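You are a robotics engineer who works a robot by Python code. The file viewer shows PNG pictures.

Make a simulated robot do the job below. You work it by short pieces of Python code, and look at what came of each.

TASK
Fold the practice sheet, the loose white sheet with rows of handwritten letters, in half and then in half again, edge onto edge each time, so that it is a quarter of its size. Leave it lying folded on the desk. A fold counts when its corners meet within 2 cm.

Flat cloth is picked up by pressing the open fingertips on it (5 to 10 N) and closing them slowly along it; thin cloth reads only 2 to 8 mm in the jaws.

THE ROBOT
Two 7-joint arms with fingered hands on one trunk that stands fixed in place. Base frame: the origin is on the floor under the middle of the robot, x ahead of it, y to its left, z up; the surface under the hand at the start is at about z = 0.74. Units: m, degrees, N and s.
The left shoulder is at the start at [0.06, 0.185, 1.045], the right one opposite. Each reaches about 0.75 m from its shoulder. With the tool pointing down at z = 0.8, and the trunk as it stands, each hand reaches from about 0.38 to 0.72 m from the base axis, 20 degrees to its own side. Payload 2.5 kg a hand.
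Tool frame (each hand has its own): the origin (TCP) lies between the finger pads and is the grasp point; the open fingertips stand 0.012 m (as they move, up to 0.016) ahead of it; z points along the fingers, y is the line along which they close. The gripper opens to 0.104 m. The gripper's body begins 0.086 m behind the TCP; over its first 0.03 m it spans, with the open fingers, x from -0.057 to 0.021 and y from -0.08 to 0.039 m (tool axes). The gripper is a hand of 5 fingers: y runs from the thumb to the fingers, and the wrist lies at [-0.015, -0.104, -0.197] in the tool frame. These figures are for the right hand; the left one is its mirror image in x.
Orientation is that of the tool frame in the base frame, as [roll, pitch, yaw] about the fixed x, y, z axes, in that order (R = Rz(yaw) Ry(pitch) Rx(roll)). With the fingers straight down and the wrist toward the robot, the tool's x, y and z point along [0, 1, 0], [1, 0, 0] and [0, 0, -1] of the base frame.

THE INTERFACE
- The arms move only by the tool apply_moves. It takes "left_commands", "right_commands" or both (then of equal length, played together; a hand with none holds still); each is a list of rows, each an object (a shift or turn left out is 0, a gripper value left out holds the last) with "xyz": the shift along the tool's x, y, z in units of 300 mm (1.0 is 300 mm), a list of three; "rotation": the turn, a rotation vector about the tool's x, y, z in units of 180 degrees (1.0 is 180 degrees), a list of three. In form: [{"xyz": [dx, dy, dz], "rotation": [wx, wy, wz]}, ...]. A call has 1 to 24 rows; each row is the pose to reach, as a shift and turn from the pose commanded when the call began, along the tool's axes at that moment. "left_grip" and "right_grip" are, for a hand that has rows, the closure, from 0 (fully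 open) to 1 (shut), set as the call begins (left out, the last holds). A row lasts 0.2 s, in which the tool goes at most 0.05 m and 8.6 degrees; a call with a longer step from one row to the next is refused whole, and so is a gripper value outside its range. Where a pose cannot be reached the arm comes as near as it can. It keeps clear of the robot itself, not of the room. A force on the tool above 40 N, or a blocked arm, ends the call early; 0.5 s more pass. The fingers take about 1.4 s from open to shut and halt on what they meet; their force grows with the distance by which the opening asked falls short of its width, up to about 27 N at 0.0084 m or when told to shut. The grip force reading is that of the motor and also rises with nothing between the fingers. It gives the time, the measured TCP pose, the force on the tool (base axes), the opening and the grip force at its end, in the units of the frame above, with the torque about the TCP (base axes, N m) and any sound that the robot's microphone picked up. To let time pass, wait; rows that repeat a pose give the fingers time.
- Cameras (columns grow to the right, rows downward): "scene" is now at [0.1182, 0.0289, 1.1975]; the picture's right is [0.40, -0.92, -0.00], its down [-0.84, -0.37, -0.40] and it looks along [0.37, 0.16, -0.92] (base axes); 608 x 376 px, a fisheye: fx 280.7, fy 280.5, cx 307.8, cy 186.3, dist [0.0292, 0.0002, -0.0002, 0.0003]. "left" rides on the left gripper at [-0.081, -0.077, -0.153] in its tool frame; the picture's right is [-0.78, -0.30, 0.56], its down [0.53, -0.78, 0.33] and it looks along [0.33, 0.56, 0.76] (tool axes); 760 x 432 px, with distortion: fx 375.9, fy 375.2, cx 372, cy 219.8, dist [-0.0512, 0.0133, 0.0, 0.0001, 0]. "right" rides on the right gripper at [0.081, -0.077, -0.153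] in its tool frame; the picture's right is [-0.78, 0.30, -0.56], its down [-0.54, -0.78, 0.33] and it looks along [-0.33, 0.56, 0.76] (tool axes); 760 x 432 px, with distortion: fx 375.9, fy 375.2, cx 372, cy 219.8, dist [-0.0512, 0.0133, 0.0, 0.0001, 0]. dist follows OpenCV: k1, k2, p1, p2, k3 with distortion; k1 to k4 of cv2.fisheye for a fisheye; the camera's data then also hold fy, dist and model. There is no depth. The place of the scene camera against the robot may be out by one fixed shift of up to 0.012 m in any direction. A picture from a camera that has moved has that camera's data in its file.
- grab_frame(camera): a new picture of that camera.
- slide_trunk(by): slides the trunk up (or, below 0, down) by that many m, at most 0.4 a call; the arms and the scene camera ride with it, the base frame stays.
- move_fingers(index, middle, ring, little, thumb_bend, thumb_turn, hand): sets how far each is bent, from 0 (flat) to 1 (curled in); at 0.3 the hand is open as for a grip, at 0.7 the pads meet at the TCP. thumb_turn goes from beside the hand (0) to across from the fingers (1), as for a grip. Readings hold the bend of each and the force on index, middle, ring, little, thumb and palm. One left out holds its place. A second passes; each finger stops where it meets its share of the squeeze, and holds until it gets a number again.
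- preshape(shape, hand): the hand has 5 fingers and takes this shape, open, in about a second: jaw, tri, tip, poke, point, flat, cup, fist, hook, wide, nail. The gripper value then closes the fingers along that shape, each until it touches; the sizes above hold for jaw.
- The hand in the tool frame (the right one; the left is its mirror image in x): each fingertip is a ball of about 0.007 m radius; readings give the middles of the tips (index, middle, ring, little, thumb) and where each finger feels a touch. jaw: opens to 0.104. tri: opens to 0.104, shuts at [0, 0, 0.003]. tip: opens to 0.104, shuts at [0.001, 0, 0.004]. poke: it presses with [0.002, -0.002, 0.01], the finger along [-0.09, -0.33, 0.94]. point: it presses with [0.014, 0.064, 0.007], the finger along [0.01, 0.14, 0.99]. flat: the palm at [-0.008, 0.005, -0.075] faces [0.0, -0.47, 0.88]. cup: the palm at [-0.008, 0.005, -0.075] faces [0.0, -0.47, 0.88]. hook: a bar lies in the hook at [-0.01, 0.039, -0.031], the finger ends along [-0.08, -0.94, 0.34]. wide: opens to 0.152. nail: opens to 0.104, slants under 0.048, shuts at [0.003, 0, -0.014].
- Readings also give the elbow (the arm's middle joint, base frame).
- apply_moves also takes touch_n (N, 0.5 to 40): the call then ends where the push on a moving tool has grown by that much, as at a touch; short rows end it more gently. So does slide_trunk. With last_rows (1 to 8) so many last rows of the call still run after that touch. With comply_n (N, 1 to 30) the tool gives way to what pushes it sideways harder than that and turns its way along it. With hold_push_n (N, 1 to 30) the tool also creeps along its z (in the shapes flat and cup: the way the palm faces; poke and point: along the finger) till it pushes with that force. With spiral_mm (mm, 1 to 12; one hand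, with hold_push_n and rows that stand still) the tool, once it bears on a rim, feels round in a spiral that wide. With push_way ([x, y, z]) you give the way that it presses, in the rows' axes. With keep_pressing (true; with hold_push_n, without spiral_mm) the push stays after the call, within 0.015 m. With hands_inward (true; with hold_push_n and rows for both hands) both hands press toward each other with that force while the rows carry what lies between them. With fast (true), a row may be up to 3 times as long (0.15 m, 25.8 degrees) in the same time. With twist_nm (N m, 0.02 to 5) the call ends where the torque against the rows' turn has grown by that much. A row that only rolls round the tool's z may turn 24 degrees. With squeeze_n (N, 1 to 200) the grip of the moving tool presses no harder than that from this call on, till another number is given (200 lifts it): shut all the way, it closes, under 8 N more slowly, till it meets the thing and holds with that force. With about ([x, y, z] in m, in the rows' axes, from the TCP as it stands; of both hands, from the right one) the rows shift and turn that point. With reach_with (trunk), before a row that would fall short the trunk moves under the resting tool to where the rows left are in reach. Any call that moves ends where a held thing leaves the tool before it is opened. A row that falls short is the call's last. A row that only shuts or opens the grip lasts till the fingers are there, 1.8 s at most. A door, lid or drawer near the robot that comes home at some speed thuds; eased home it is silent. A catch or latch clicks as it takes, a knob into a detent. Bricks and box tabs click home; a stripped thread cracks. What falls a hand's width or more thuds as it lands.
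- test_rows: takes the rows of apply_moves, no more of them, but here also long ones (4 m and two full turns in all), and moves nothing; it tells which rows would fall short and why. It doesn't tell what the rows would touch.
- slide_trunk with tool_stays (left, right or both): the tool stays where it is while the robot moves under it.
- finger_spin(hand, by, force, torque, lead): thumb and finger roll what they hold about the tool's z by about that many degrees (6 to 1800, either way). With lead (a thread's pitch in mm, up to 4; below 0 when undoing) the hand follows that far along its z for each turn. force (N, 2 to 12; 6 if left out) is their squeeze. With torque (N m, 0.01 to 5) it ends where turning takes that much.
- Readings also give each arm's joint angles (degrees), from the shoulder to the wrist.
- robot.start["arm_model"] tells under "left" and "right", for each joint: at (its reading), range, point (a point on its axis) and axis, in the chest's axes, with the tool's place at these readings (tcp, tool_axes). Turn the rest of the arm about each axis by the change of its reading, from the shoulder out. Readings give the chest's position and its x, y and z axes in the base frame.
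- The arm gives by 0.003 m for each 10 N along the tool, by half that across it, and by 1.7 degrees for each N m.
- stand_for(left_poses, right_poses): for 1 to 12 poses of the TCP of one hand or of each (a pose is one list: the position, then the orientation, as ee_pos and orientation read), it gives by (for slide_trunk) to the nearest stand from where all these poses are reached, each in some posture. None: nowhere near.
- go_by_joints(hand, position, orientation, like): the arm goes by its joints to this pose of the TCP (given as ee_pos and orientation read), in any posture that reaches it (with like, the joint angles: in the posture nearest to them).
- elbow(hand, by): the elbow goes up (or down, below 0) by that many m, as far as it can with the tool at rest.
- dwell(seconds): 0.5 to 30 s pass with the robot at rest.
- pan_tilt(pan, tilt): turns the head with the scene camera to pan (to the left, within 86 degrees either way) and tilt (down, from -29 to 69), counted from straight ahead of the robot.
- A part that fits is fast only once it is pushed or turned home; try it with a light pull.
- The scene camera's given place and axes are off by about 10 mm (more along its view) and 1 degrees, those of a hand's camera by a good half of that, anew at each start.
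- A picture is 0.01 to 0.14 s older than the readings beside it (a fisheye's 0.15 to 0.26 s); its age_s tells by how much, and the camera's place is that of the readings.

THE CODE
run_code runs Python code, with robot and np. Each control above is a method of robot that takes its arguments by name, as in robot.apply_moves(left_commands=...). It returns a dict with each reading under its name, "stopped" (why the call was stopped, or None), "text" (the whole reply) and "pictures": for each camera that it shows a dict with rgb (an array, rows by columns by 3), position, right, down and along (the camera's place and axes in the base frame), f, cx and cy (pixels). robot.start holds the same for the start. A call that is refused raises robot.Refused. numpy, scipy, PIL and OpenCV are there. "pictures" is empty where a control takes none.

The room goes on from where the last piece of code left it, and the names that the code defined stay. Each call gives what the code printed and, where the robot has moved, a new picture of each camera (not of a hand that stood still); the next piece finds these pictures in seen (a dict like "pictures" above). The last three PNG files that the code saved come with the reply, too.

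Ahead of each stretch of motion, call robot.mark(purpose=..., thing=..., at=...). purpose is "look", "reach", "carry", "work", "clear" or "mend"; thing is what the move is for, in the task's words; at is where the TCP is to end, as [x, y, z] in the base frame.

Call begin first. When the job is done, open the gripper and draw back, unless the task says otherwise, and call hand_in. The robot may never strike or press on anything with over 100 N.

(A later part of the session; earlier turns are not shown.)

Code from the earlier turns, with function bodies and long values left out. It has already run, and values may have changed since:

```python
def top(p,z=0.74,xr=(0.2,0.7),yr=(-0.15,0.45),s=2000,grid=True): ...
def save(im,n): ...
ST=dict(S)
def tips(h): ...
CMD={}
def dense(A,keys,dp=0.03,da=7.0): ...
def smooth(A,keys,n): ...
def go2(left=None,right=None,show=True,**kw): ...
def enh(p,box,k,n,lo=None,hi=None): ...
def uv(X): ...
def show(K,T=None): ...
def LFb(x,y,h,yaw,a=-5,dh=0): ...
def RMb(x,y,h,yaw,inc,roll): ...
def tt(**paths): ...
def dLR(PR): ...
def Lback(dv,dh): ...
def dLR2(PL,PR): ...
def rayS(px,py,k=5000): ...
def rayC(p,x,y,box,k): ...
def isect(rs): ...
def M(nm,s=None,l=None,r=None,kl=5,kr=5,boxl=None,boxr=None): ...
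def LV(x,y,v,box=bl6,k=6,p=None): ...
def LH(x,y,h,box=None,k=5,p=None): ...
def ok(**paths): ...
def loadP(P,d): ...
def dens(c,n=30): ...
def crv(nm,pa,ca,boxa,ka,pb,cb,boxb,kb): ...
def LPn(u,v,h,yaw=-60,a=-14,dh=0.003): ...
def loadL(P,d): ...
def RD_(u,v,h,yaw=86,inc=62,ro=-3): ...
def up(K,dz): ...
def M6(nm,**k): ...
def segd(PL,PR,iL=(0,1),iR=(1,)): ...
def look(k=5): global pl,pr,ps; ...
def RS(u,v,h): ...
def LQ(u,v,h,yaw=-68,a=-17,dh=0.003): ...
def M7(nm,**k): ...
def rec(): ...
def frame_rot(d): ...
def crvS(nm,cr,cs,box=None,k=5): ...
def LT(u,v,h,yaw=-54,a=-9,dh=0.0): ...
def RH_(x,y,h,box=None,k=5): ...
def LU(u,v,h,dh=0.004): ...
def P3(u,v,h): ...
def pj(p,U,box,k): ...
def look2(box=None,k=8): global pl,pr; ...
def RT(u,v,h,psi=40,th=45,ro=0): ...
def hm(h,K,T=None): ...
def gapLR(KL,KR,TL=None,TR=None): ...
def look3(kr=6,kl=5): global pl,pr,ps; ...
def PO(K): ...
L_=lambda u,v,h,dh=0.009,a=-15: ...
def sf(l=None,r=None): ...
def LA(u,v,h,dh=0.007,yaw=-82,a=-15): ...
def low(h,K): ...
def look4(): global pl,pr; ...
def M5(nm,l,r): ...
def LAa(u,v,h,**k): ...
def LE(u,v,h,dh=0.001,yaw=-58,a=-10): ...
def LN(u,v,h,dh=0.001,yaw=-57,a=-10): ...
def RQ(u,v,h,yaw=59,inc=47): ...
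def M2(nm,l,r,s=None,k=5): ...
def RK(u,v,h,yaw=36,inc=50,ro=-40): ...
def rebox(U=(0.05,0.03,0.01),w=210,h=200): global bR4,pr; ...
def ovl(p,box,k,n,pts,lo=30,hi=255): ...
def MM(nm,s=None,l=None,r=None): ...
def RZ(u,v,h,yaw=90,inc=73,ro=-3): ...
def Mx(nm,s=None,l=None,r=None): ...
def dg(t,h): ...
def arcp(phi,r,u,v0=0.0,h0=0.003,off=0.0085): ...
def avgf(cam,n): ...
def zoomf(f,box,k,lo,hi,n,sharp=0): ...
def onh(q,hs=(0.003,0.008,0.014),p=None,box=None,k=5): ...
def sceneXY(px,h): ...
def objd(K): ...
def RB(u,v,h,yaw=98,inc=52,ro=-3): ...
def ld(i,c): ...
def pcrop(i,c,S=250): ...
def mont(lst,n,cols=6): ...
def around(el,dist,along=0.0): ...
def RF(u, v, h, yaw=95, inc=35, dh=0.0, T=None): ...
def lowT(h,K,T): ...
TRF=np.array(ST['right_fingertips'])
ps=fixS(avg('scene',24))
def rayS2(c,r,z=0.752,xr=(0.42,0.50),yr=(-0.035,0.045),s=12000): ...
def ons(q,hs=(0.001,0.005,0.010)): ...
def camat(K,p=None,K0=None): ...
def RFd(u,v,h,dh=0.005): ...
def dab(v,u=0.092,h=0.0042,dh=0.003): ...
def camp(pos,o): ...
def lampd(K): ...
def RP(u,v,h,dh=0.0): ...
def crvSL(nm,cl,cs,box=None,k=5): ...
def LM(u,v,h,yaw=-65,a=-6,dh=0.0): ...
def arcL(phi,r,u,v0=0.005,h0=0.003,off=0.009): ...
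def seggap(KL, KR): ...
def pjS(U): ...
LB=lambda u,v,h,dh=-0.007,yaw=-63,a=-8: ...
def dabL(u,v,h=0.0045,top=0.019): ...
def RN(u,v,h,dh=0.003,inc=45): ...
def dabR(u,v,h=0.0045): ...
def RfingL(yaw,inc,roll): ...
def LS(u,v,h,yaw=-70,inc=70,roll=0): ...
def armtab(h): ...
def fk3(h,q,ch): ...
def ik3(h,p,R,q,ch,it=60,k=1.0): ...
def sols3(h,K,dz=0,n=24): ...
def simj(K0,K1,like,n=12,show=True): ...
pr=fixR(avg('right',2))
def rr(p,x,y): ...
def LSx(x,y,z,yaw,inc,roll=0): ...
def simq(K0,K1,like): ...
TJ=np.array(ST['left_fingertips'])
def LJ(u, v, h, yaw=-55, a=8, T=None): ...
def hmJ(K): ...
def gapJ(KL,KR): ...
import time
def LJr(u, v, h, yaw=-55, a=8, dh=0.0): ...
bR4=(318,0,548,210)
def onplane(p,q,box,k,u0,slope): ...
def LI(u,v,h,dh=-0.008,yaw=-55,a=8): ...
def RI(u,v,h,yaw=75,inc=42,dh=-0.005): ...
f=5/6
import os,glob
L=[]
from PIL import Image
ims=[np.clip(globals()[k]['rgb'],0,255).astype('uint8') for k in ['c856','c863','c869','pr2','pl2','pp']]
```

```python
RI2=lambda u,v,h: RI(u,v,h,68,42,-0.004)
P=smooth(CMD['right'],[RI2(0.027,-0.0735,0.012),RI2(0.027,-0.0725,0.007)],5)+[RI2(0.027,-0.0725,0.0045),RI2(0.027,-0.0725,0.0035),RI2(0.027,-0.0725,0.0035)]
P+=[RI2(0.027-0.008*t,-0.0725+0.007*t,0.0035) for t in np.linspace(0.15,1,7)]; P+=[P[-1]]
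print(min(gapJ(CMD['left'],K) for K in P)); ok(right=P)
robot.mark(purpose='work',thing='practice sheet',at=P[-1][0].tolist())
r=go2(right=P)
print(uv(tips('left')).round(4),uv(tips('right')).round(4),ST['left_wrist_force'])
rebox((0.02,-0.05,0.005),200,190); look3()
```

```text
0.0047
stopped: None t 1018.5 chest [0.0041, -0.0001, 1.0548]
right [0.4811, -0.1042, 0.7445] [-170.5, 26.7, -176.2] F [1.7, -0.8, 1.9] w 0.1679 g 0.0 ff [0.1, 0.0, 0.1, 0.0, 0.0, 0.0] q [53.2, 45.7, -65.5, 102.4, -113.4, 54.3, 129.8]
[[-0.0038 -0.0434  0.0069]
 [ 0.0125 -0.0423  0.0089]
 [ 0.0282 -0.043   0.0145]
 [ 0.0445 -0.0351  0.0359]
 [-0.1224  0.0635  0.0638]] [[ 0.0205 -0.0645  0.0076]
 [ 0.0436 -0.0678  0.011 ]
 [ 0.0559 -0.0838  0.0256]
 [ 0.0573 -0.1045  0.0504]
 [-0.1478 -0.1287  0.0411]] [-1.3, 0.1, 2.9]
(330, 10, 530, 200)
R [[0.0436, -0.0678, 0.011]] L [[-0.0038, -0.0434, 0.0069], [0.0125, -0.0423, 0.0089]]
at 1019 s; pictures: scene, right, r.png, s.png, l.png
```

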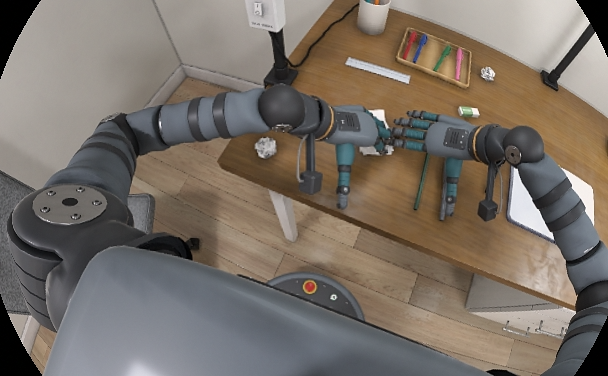

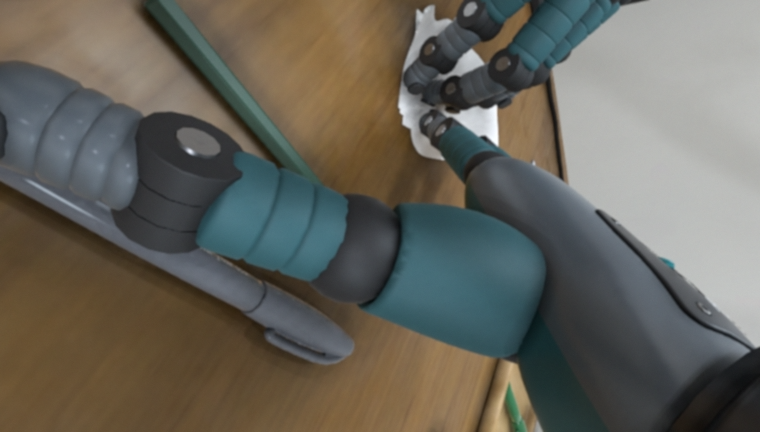

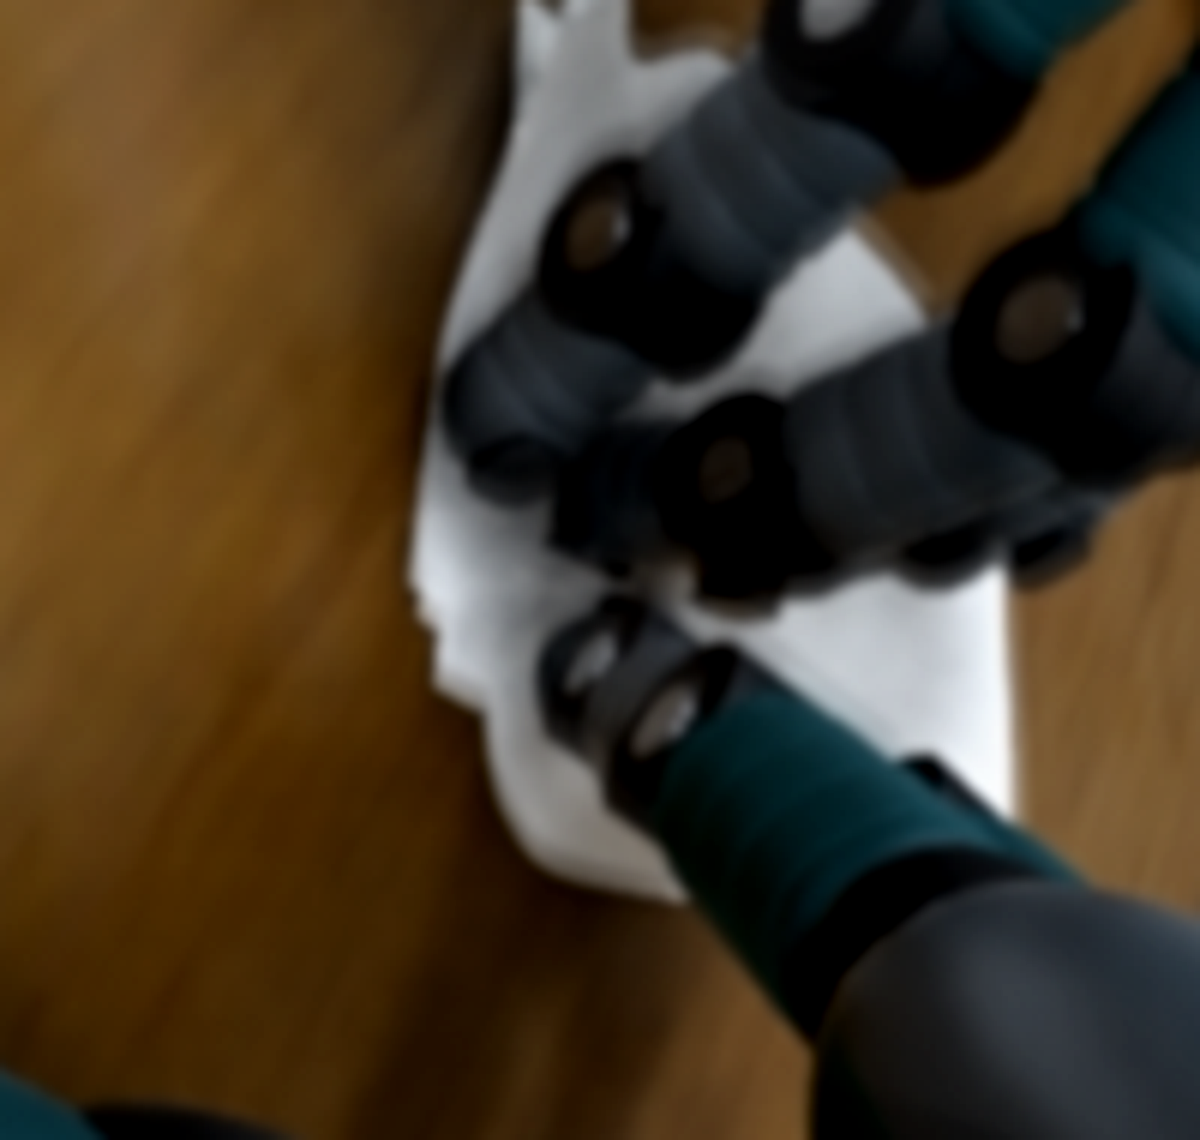

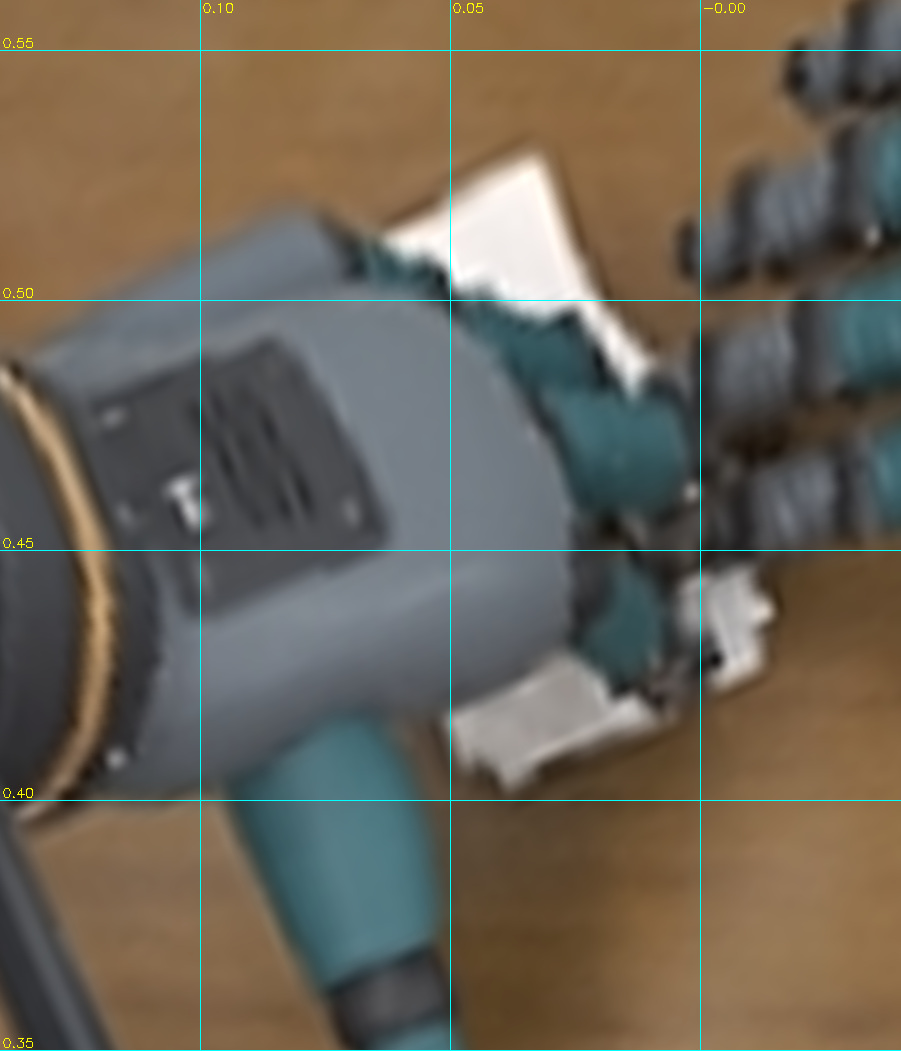

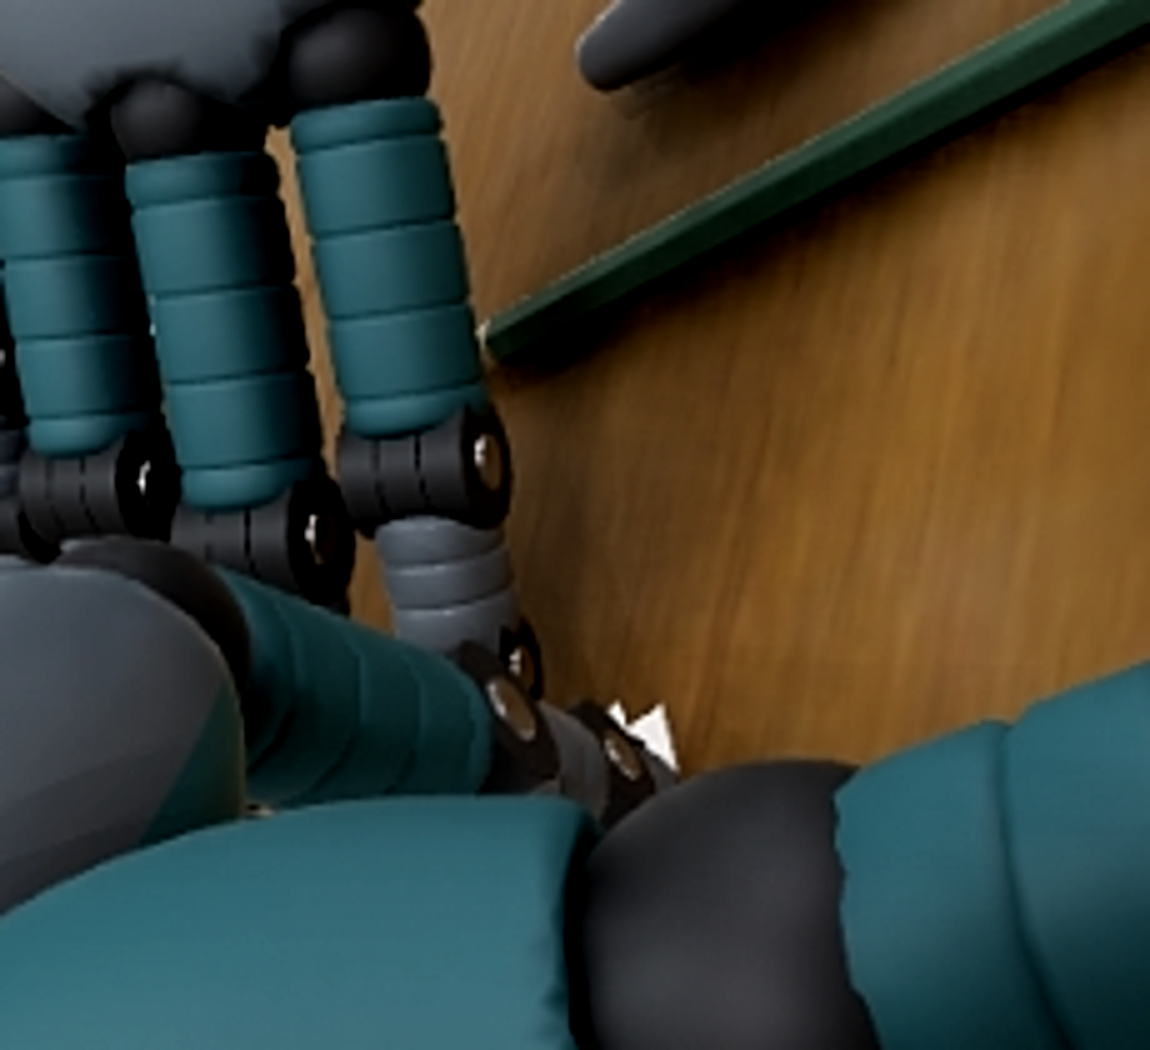

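```python
f=5/6
for nm,q in [('LR',(410,578)),('LL',(420,615)),('UR',(437,688)),('UL',(485,715)),('UL',(493,785)),('UL',(528,857)),('UL',(600,888)),('UL',(685,900))]:
    print(nm,onh((q[0]*f,q[1]*f),(0.001,0.004,0.008)))
print([ons(q,(0.004,))[0] for q in [(778,610),(760,672),(750,570),(510,790),(468,772),(447,712),(538,152)]])
print(ST['left_wrist_force'],ST['right_wrist_force'])
```

```text
LR [[-10, -62, 1], [-15, -64, 4], [-20, -67, 8]]
LL [[-8, -65, 1], [-12, -67, 4], [-18, -70, 8]]
UR [[-4, -70, 1], [-8, -72, 4], [-14, -74, 8]]
UL [[5, -69, 1], [0, -71, 4], [-6, -74, 8]]
UL [[8, -75, 1], [3, -77, 4], [-3, -79, 8]]
UL [[16, -79, 1], [11, -81, 4], [4, -83, 8]]
UL [[30, -77, 1], [25, -79, 4], [18, -82, 8]]
UL [[49, -73, 1], [43, -75, 4], [36, -77, 8]]
[[-4, -64, 4], [-13, -55, 4], [6, -63, 4], [-9, 1, 4], [-2, 6, 4], [11, 4, 4], [99, -67, 4]]
[-1.3, 0.1, 2.9] [1.7, -0.8, 1.9]
at 1019 s; pictures: none, as the robot has not moved
```

```python
KL=LI(-0.0035,-0.041,0.0,dh=-0.011); show(KL,TJ); print(tt(left=[KL])[:100])
for yaw,inc,dh in [(68,55,-0.008),(68,60,-0.010),(80,55,0.006),(80,62,0.007),(95,58,0.007)]:
    F=(lambda u,v,h:RI(u,v,h,yaw,inc,dh)) if dh<0 else (lambda u,v,h:RF(u,v,h,yaw,inc,dh))
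    K=F(0.025,-0.074,0.0); K2=F(0.016,-0.066,0.0); print(yaw,inc,dh); show(K2,TRF)
    print(gapJ(KL,K),gapJ(KL,K2),tt(right=dense(CMD['right'],[K,K2],dp=0.03,da=6))[:130])
```

```text
[[-0.0035, -0.041, 0.0], [0.0134, -0.0438, 0.0043], [0.0282, -0.0425, 0.011], [0.0432, -0.0346, 0.0341], [-0.1276, 0.0601, 0.049]]
every row is in reach
Traceback (most recent call last):
  File "code761", line 4, in <module>
    K=F(0.025,-0.074,0.0); K2=F(0.016,-0.066,0.0); print(yaw,inc,dh); show(K2,TRF)
  File "code761", line 3, in <lambda>
    F=(lambda u,v,h:RI(u,v,h,yaw,inc,dh)) if dh<0 else (lambda u,v,h:RF(u,v,h,yaw,inc,dh))
                    ~~^^^^^^^^^^^^^^^^^^
  File "code754", line 4, in RI
    K=RF(u,v,h,yaw,inc,dh); return (np.r_[sh(u,v),0.74+h]-K[1]@TRF[0],K[1])
  File "code659", line 7, in RF
    ro=brentq(f,-45,45); R=Rfing(yaw,inc,ro); return (np.r_[sh(u,v),0.74+h]-R@T[1],R)
ValueError: f(a) and f(b) must have different signs
at 1019 s; pictures: scene
```

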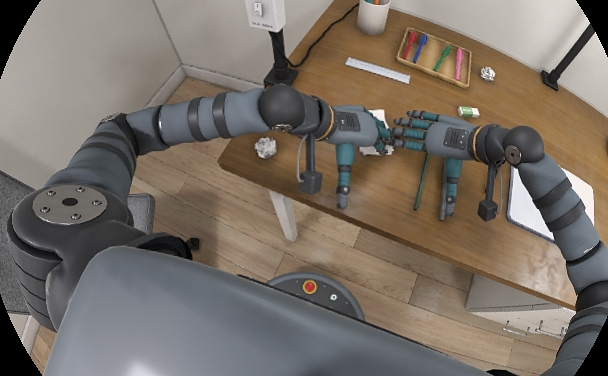

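```python
for yaw,inc,dh in [(70,50,0.006),(80,55,0.007),(80,62,0.008),(95,55,0.007),(105,55,0.007)]:
    F=(lambda u,v,h:RF(u,v,h,yaw,inc,dh))
    K=F(0.027,-0.074,0.0); K2=F(0.018,-0.066,0.0); print(yaw,inc,dh); show(K2,TRF)
    print(gapJ(KL,K),gapJ(KL,K2),tt(right=dense(CMD['right'],[K,K2],dp=0.03,da=6))[:130])
```

```text
70 50 0.006
[[-0.0043, -0.0557, 0.006], [0.018, -0.066, 0.0], [0.0264, -0.0873, 0.0067], [0.0272, -0.1135, 0.0257], [-0.1633, -0.0694, 0.0928]]
0.0038 -0.0028 every row is in reach
80 55 0.007
[[-0.0053, -0.0592, 0.007], [0.018, -0.066, 0.0], [0.0302, -0.0852, 0.0072], [0.0365, -0.1096, 0.0274], [-0.1543, -0.0931, 0.1054]]
0.0074 0.0006 every row is in reach
80 62 0.008
[[-0.0048, -0.0586, 0.008], [0.018, -0.066, 0.0], [0.0309, -0.0844, 0.0081], [0.039, -0.1066, 0.0301], [-0.1458, -0.0836, 0.1199]]
0.0067 0.0002 every row is in reach
95 55 0.007
[[-0.0062, -0.0654, 0.007], [0.018, -0.066, 0.0], [0.0348, -0.0814, 0.0072], [0.0472, -0.1033, 0.0274], [-0.1414, -0.1368, 0.1054]]
0.0136 0.0051 every row is in reach
105 55 0.007
[[-0.006, -0.0696, 0.007], [0.018, -0.066, 0.0], [0.0372, -0.0783, 0.0072], [0.0532, -0.0977, 0.0274], [-0.1266, -0.1634, 0.1054]]
0.0154 0.0051 every row is in reach
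at 1019 s; pictures: scene
```

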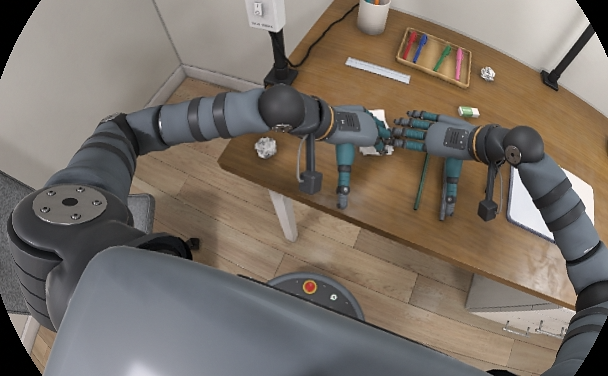

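```python
RM=lambda u,v,h: RF(u,v,h,105,55,0.007)
keys=[RI2(0.019,-0.067,0.012),RF(0.038,-0.078,0.022,84,47,0.0),RM(0.028,-0.077,0.018),RM(0.027,-0.075,0.009)]
P=smooth(CMD['right'],keys,14)+[RM(0.027,-0.075,h) for h in (0.006,0.003,0.0,-0.002,-0.002,-0.002)]
PL_=dense(CMD['left'],[KL],dp=0.001,da=1); PL_=[CMD['left']]*(len(P)-len(PL_)-2)+PL_+[KL]*2
print(len(P),min(gapJ(a,b) for a,b in zip(PL_,P)),[round(float(uv(np.array([K[0]+K[1]@t for t in TRF]))[:,2].min()),3) for K in P]); ok(left=PL_,right=P)
robot.mark(purpose='reach',thing='practice sheet',at=P[-1][0].tolist())
r=go2(left=PL_,right=P)
print(uv(tips('left')).round(4),uv(tips('right')).round(4))
rebox((0.02,-0.05,0.005),200,190); look3()
```

```text
20 0.0062 [0.012, 0.019, 0.023, 0.024, 0.023, 0.022, 0.023, 0.026, 0.029, 0.031, 0.03, 0.025, 0.018, 0.009, 0.006, 0.003, 0.0, -0.002, -0.002, -0.002]
stopped: None t 1023.4 chest [0.002, -0.0007, 1.0549]
left [0.4049, 0.0536, 0.742] [171.4, -14.0, 34.4] F [0.1, 2.4, 9.6] w 0.1542 g 0.2 ff [0.3, 0.0, 0.1, 0.0, 0.0, 0.0] q [37.0, 47.4, -61.9, 124.4, 32.5, -53.8, 10.6]
right [0.4943, -0.1156, 0.7537] [-164.3, 2.6, -162.5] F [1.5, -2.7, 7.3] w 0.1668 g 0.4 ff [0.0, 0.2, 0.1, 0.0, 0.0, 0.0] q [68.5, 27.7, -69.0, 67.8, -92.1, 83.1, 107.3]
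[[-0.0038 -0.0466  0.0056]
 [ 0.0144 -0.0441  0.0094]
 [ 0.0295 -0.0447  0.0166]
 [ 0.0436 -0.0364  0.0394]
 [-0.1257  0.0615  0.0498]] [[ 0.0045 -0.0783  0.0112]
 [ 0.029  -0.0728  0.0062]
 [ 0.0481 -0.0879  0.0115]
 [ 0.0638 -0.1076  0.0318]
 [-0.1174 -0.1739  0.106 ]]
(347, 14, 547, 204)
R [[0.029, -0.0728, 0.0062]] L [[-0.0038, -0.0466, 0.0056], [0.0144, -0.0441, 0.0094]]
at 1023 s; pictures: scene, right, left, r.png, s.png, l.png
```

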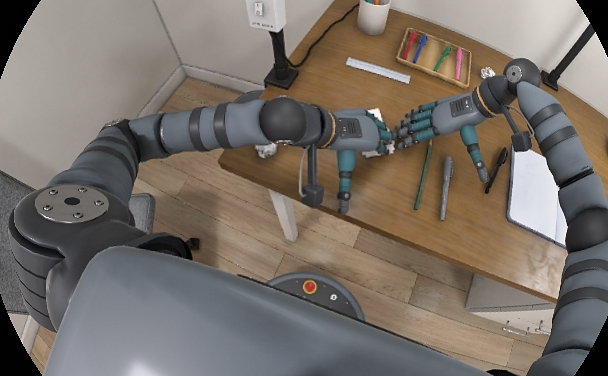

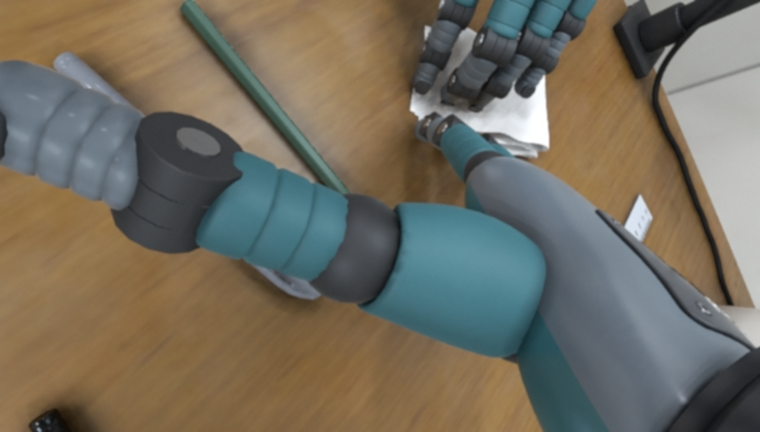

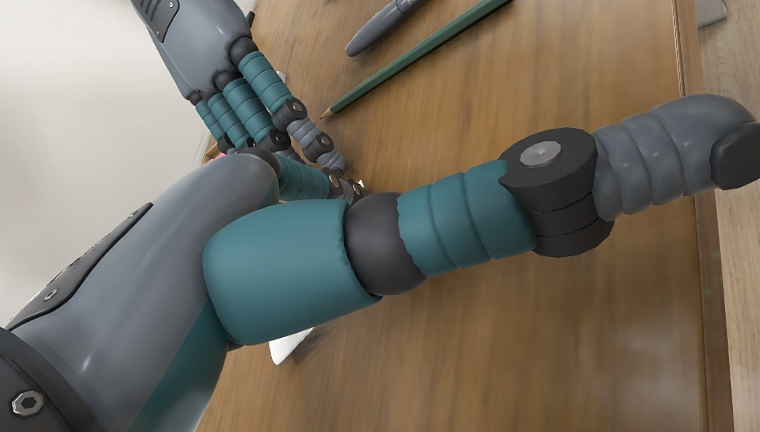

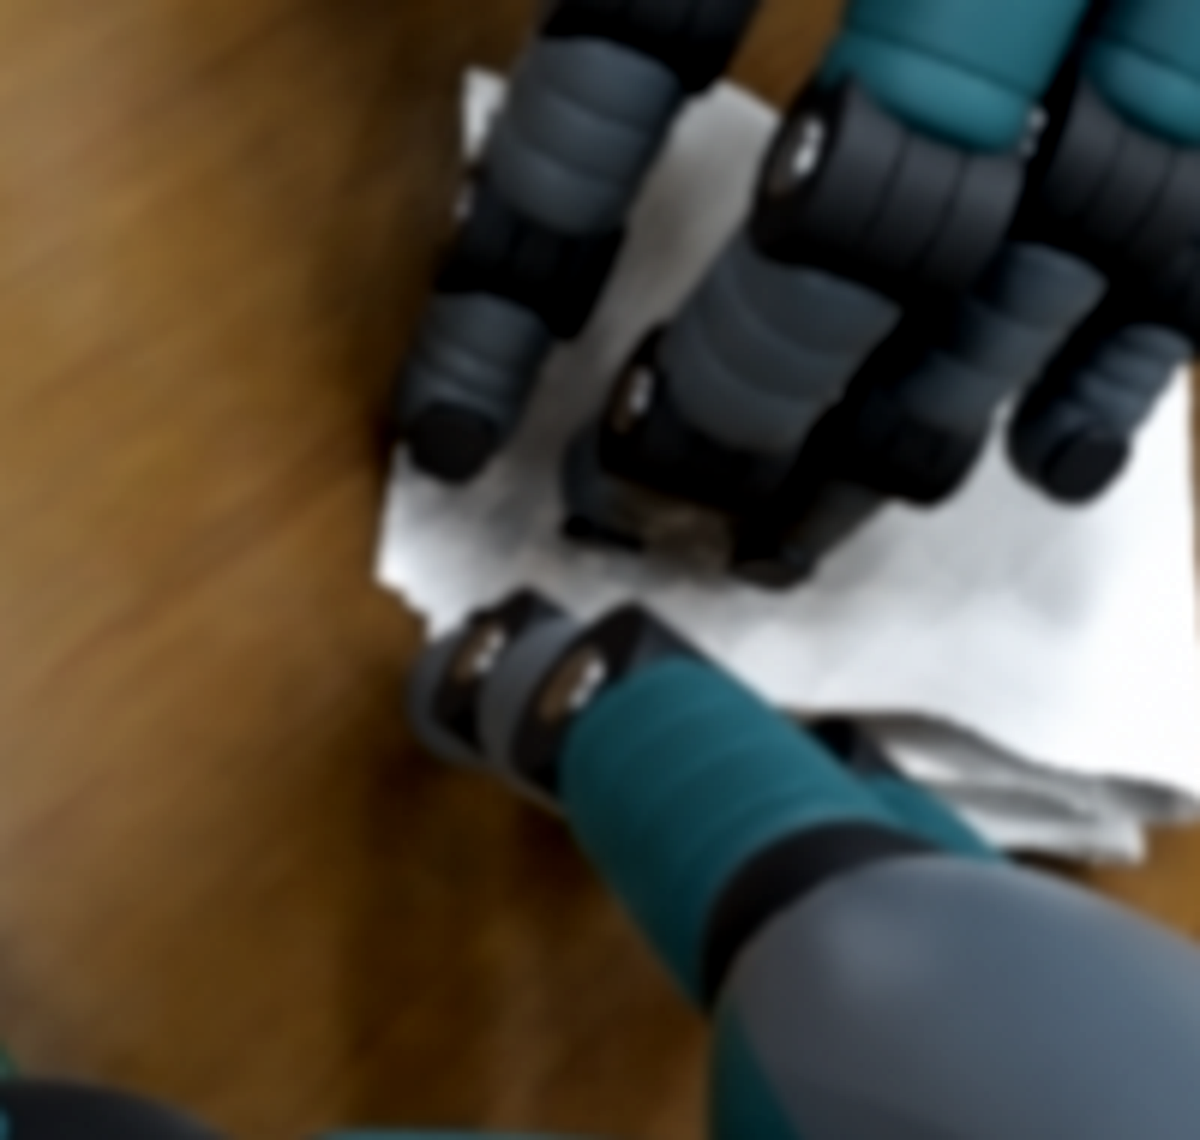

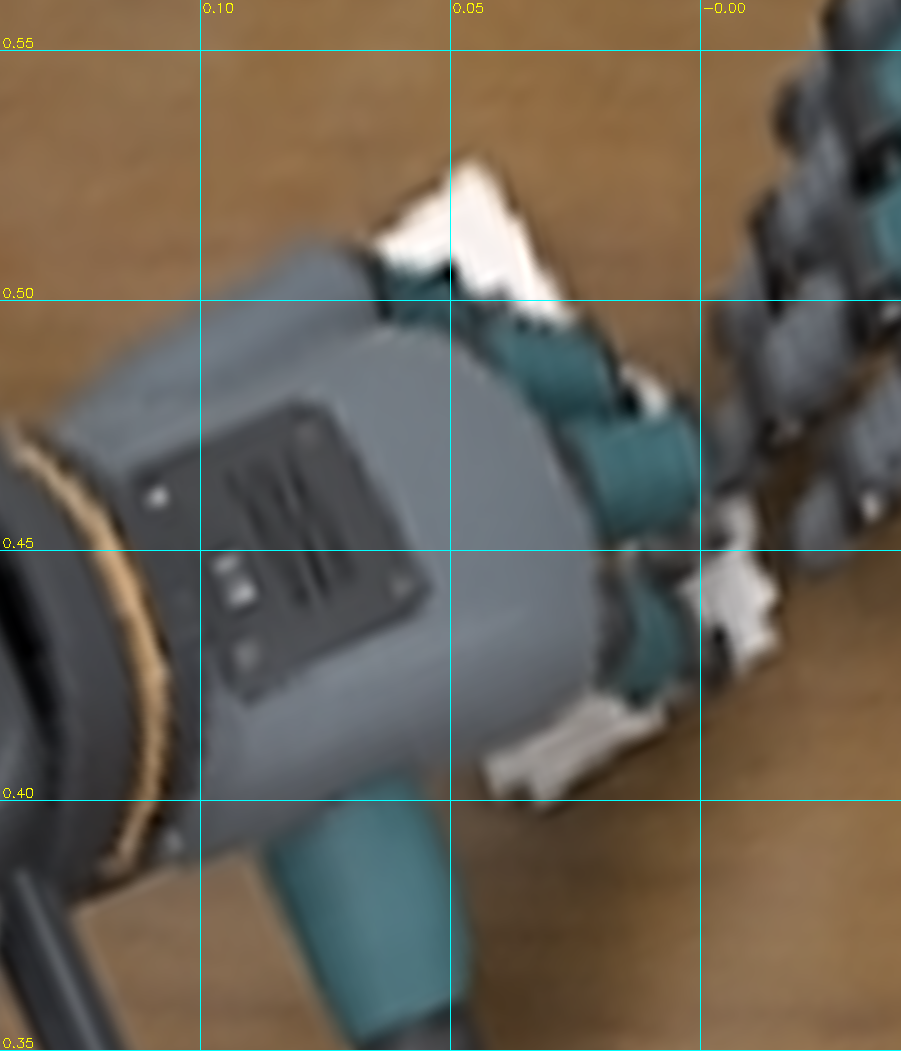

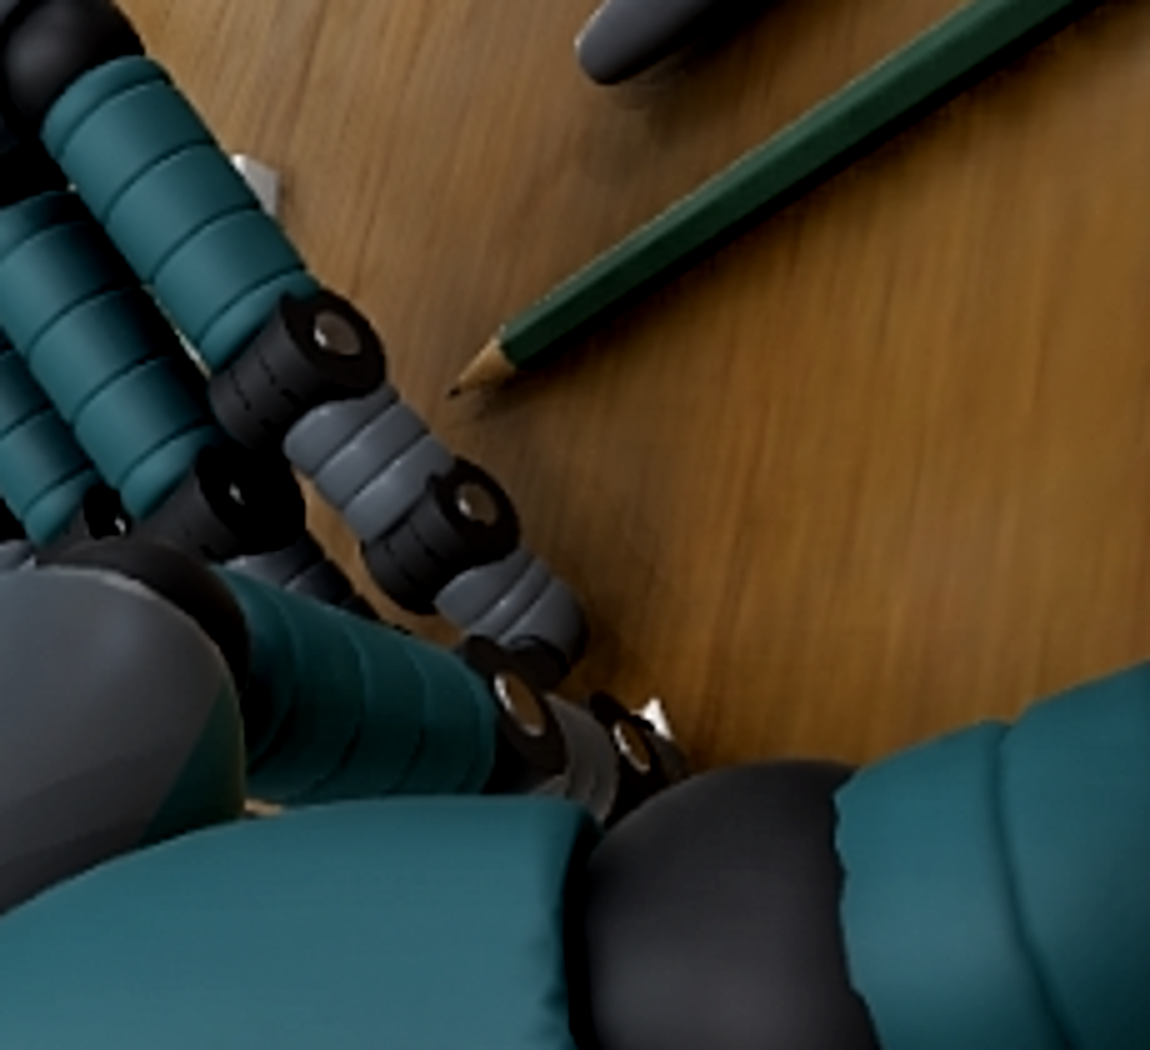

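```python
f=5/6
for nm,q in [('LR',(378,577)),('LL',(405,603)),('UL',(505,778)),('UL',(560,812)),('bot',(1000,853)),('CL',(1140,857)),('LRe',(800,712)),('LRe',(920,712)),('tip',(468,72))]:
    print(nm,onh((q[0]*f,q[1]*f),(0.001,0.004,0.008)))
print([ons(q,(0.003,))[0] for q in [(778,642),(778,592),(755,560),(752,500),(665,395),(635,368),(575,320),(470,160),(540,805),(495,795)]])
print(pj(pr,tuple(uv(tips('right'))[1]),bR4,6),pjS(tuple(uv(tips('right'))[1])),pjS(tuple(uv(tips('right'))[0])))
save(top(ps,0.745,(0.41,0.50),(-0.04,0.04),12000),'s.png')
```

```text
LR [[-3, -62, 1], [-5, -64, 4], [-7, -67, 8]]
LL [[1, -63, 1], [-1, -65, 4], [-3, -68, 8]]
UL [[18, -75, 1], [16, -77, 4], [13, -79, 8]]
UL [[26, -75, 1], [23, -77, 4], [21, -80, 8]]
bot [[90, -48, 1], [87, -50, 4], [82, -54, 8]]
CL [[114, -36, 1], [111, -39, 4], [106, -42, 8]]
LRe [[54, -47, 1], [52, -50, 4], [48, -53, 8]]
LRe [[72, -37, 1], [70, -40, 4], [66, -44, 8]]
tip [[-9, -1, 1], [-11, -5, 4], [-13, -9, 8]]
[[-9, -61, 3], [0, -66, 3], [7, -65, 3], [18, -71, 3], [45, -66, 3], [53, -63, 3], [67, -57, 3], [105, -55, 3], [-14, -3, 3], [-8, 3, 3]]
[623. 796.] [736. 435.] [823. 510.]
at 1023 s; pictures: s.png
```

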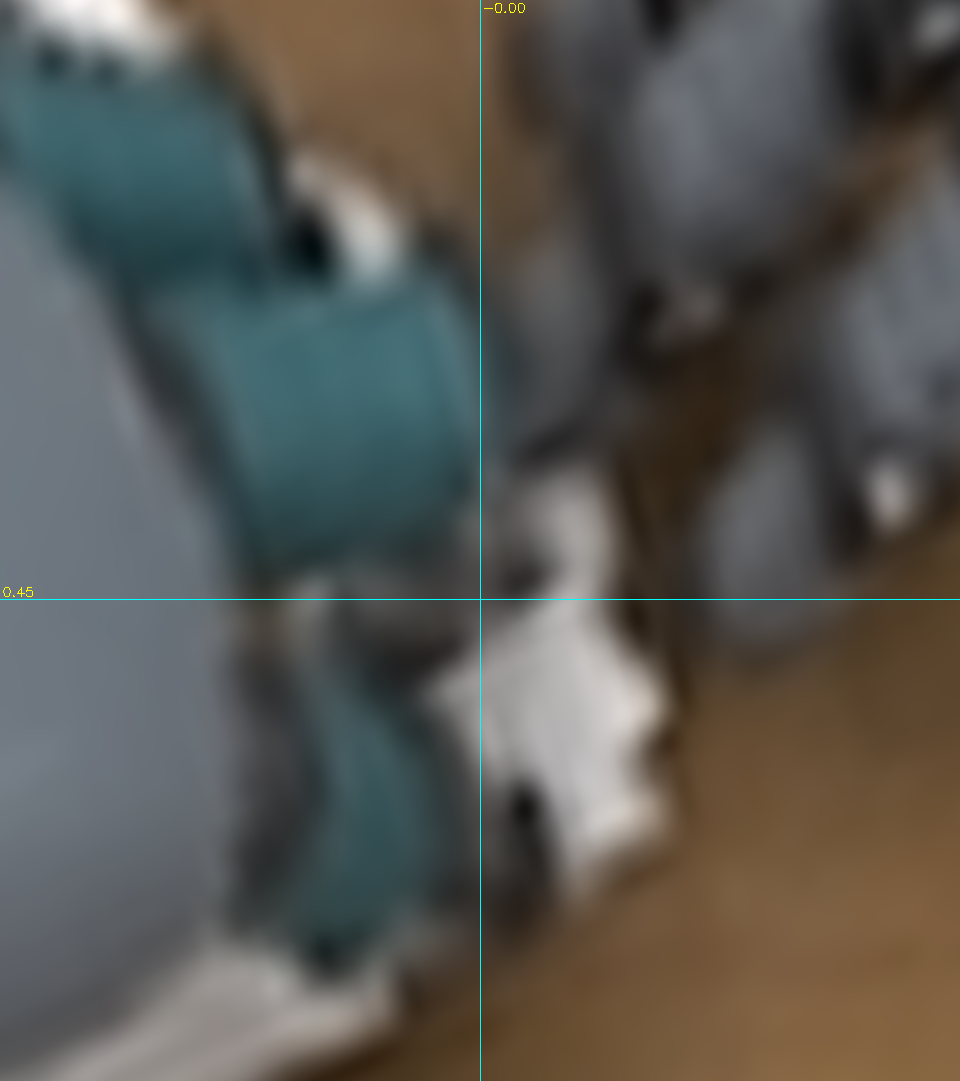

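```python
P=[RM(0.027-0.0105*t,-0.075+0.008*t,-0.002) for t in np.linspace(0.1,1,9)]; P+=[P[-1]]*2
print(min(gapJ(CMD['left'],K) for K in P)); ok(right=P)
robot.mark(purpose='work',thing='practice sheet',at=P[-1][0].tolist())
r=go2(right=P)
print(uv(tips('left')).round(4),uv(tips('right')).round(4),ST['left_wrist_force'])
rebox((0.03,-0.05,0.005),230,190); look3()
```

```text
0.0062
stopped: None t 1026.1 chest [0.0034, 0.0005, 1.0545]
right [0.4826, -0.1146, 0.7526] [-163.9, 2.8, -163.8] F [5.7, -2.4, 4.5] w 0.1668 g 0.6 ff [0.1, 2.2, 0.0, 0.1, 0.0, 0.1] q [67.5, 30.0, -69.1, 73.2, -93.0, 82.0, 111.6]
[[-0.0053 -0.0467  0.0078]
 [ 0.0116 -0.0452  0.0098]
 [ 0.0267 -0.0458  0.0169]
 [ 0.0408 -0.0378  0.0397]
 [-0.1282  0.0606  0.0507]] [[-0.0029 -0.072   0.0094]
 [ 0.0213 -0.0654  0.0059]
 [ 0.0405 -0.0826  0.0098]
 [ 0.0557 -0.1025  0.0303]
 [-0.1272 -0.164   0.1047]] [-2.3, 1.5, 9.4]
(354, 31, 584, 221)
R [[0.0213, -0.0654, 0.0059]] L [[-0.0053, -0.0467, 0.0078], [0.0116, -0.0452, 0.0098]]
at 1027 s; pictures: scene, right, r.png, s.png, l.png
```

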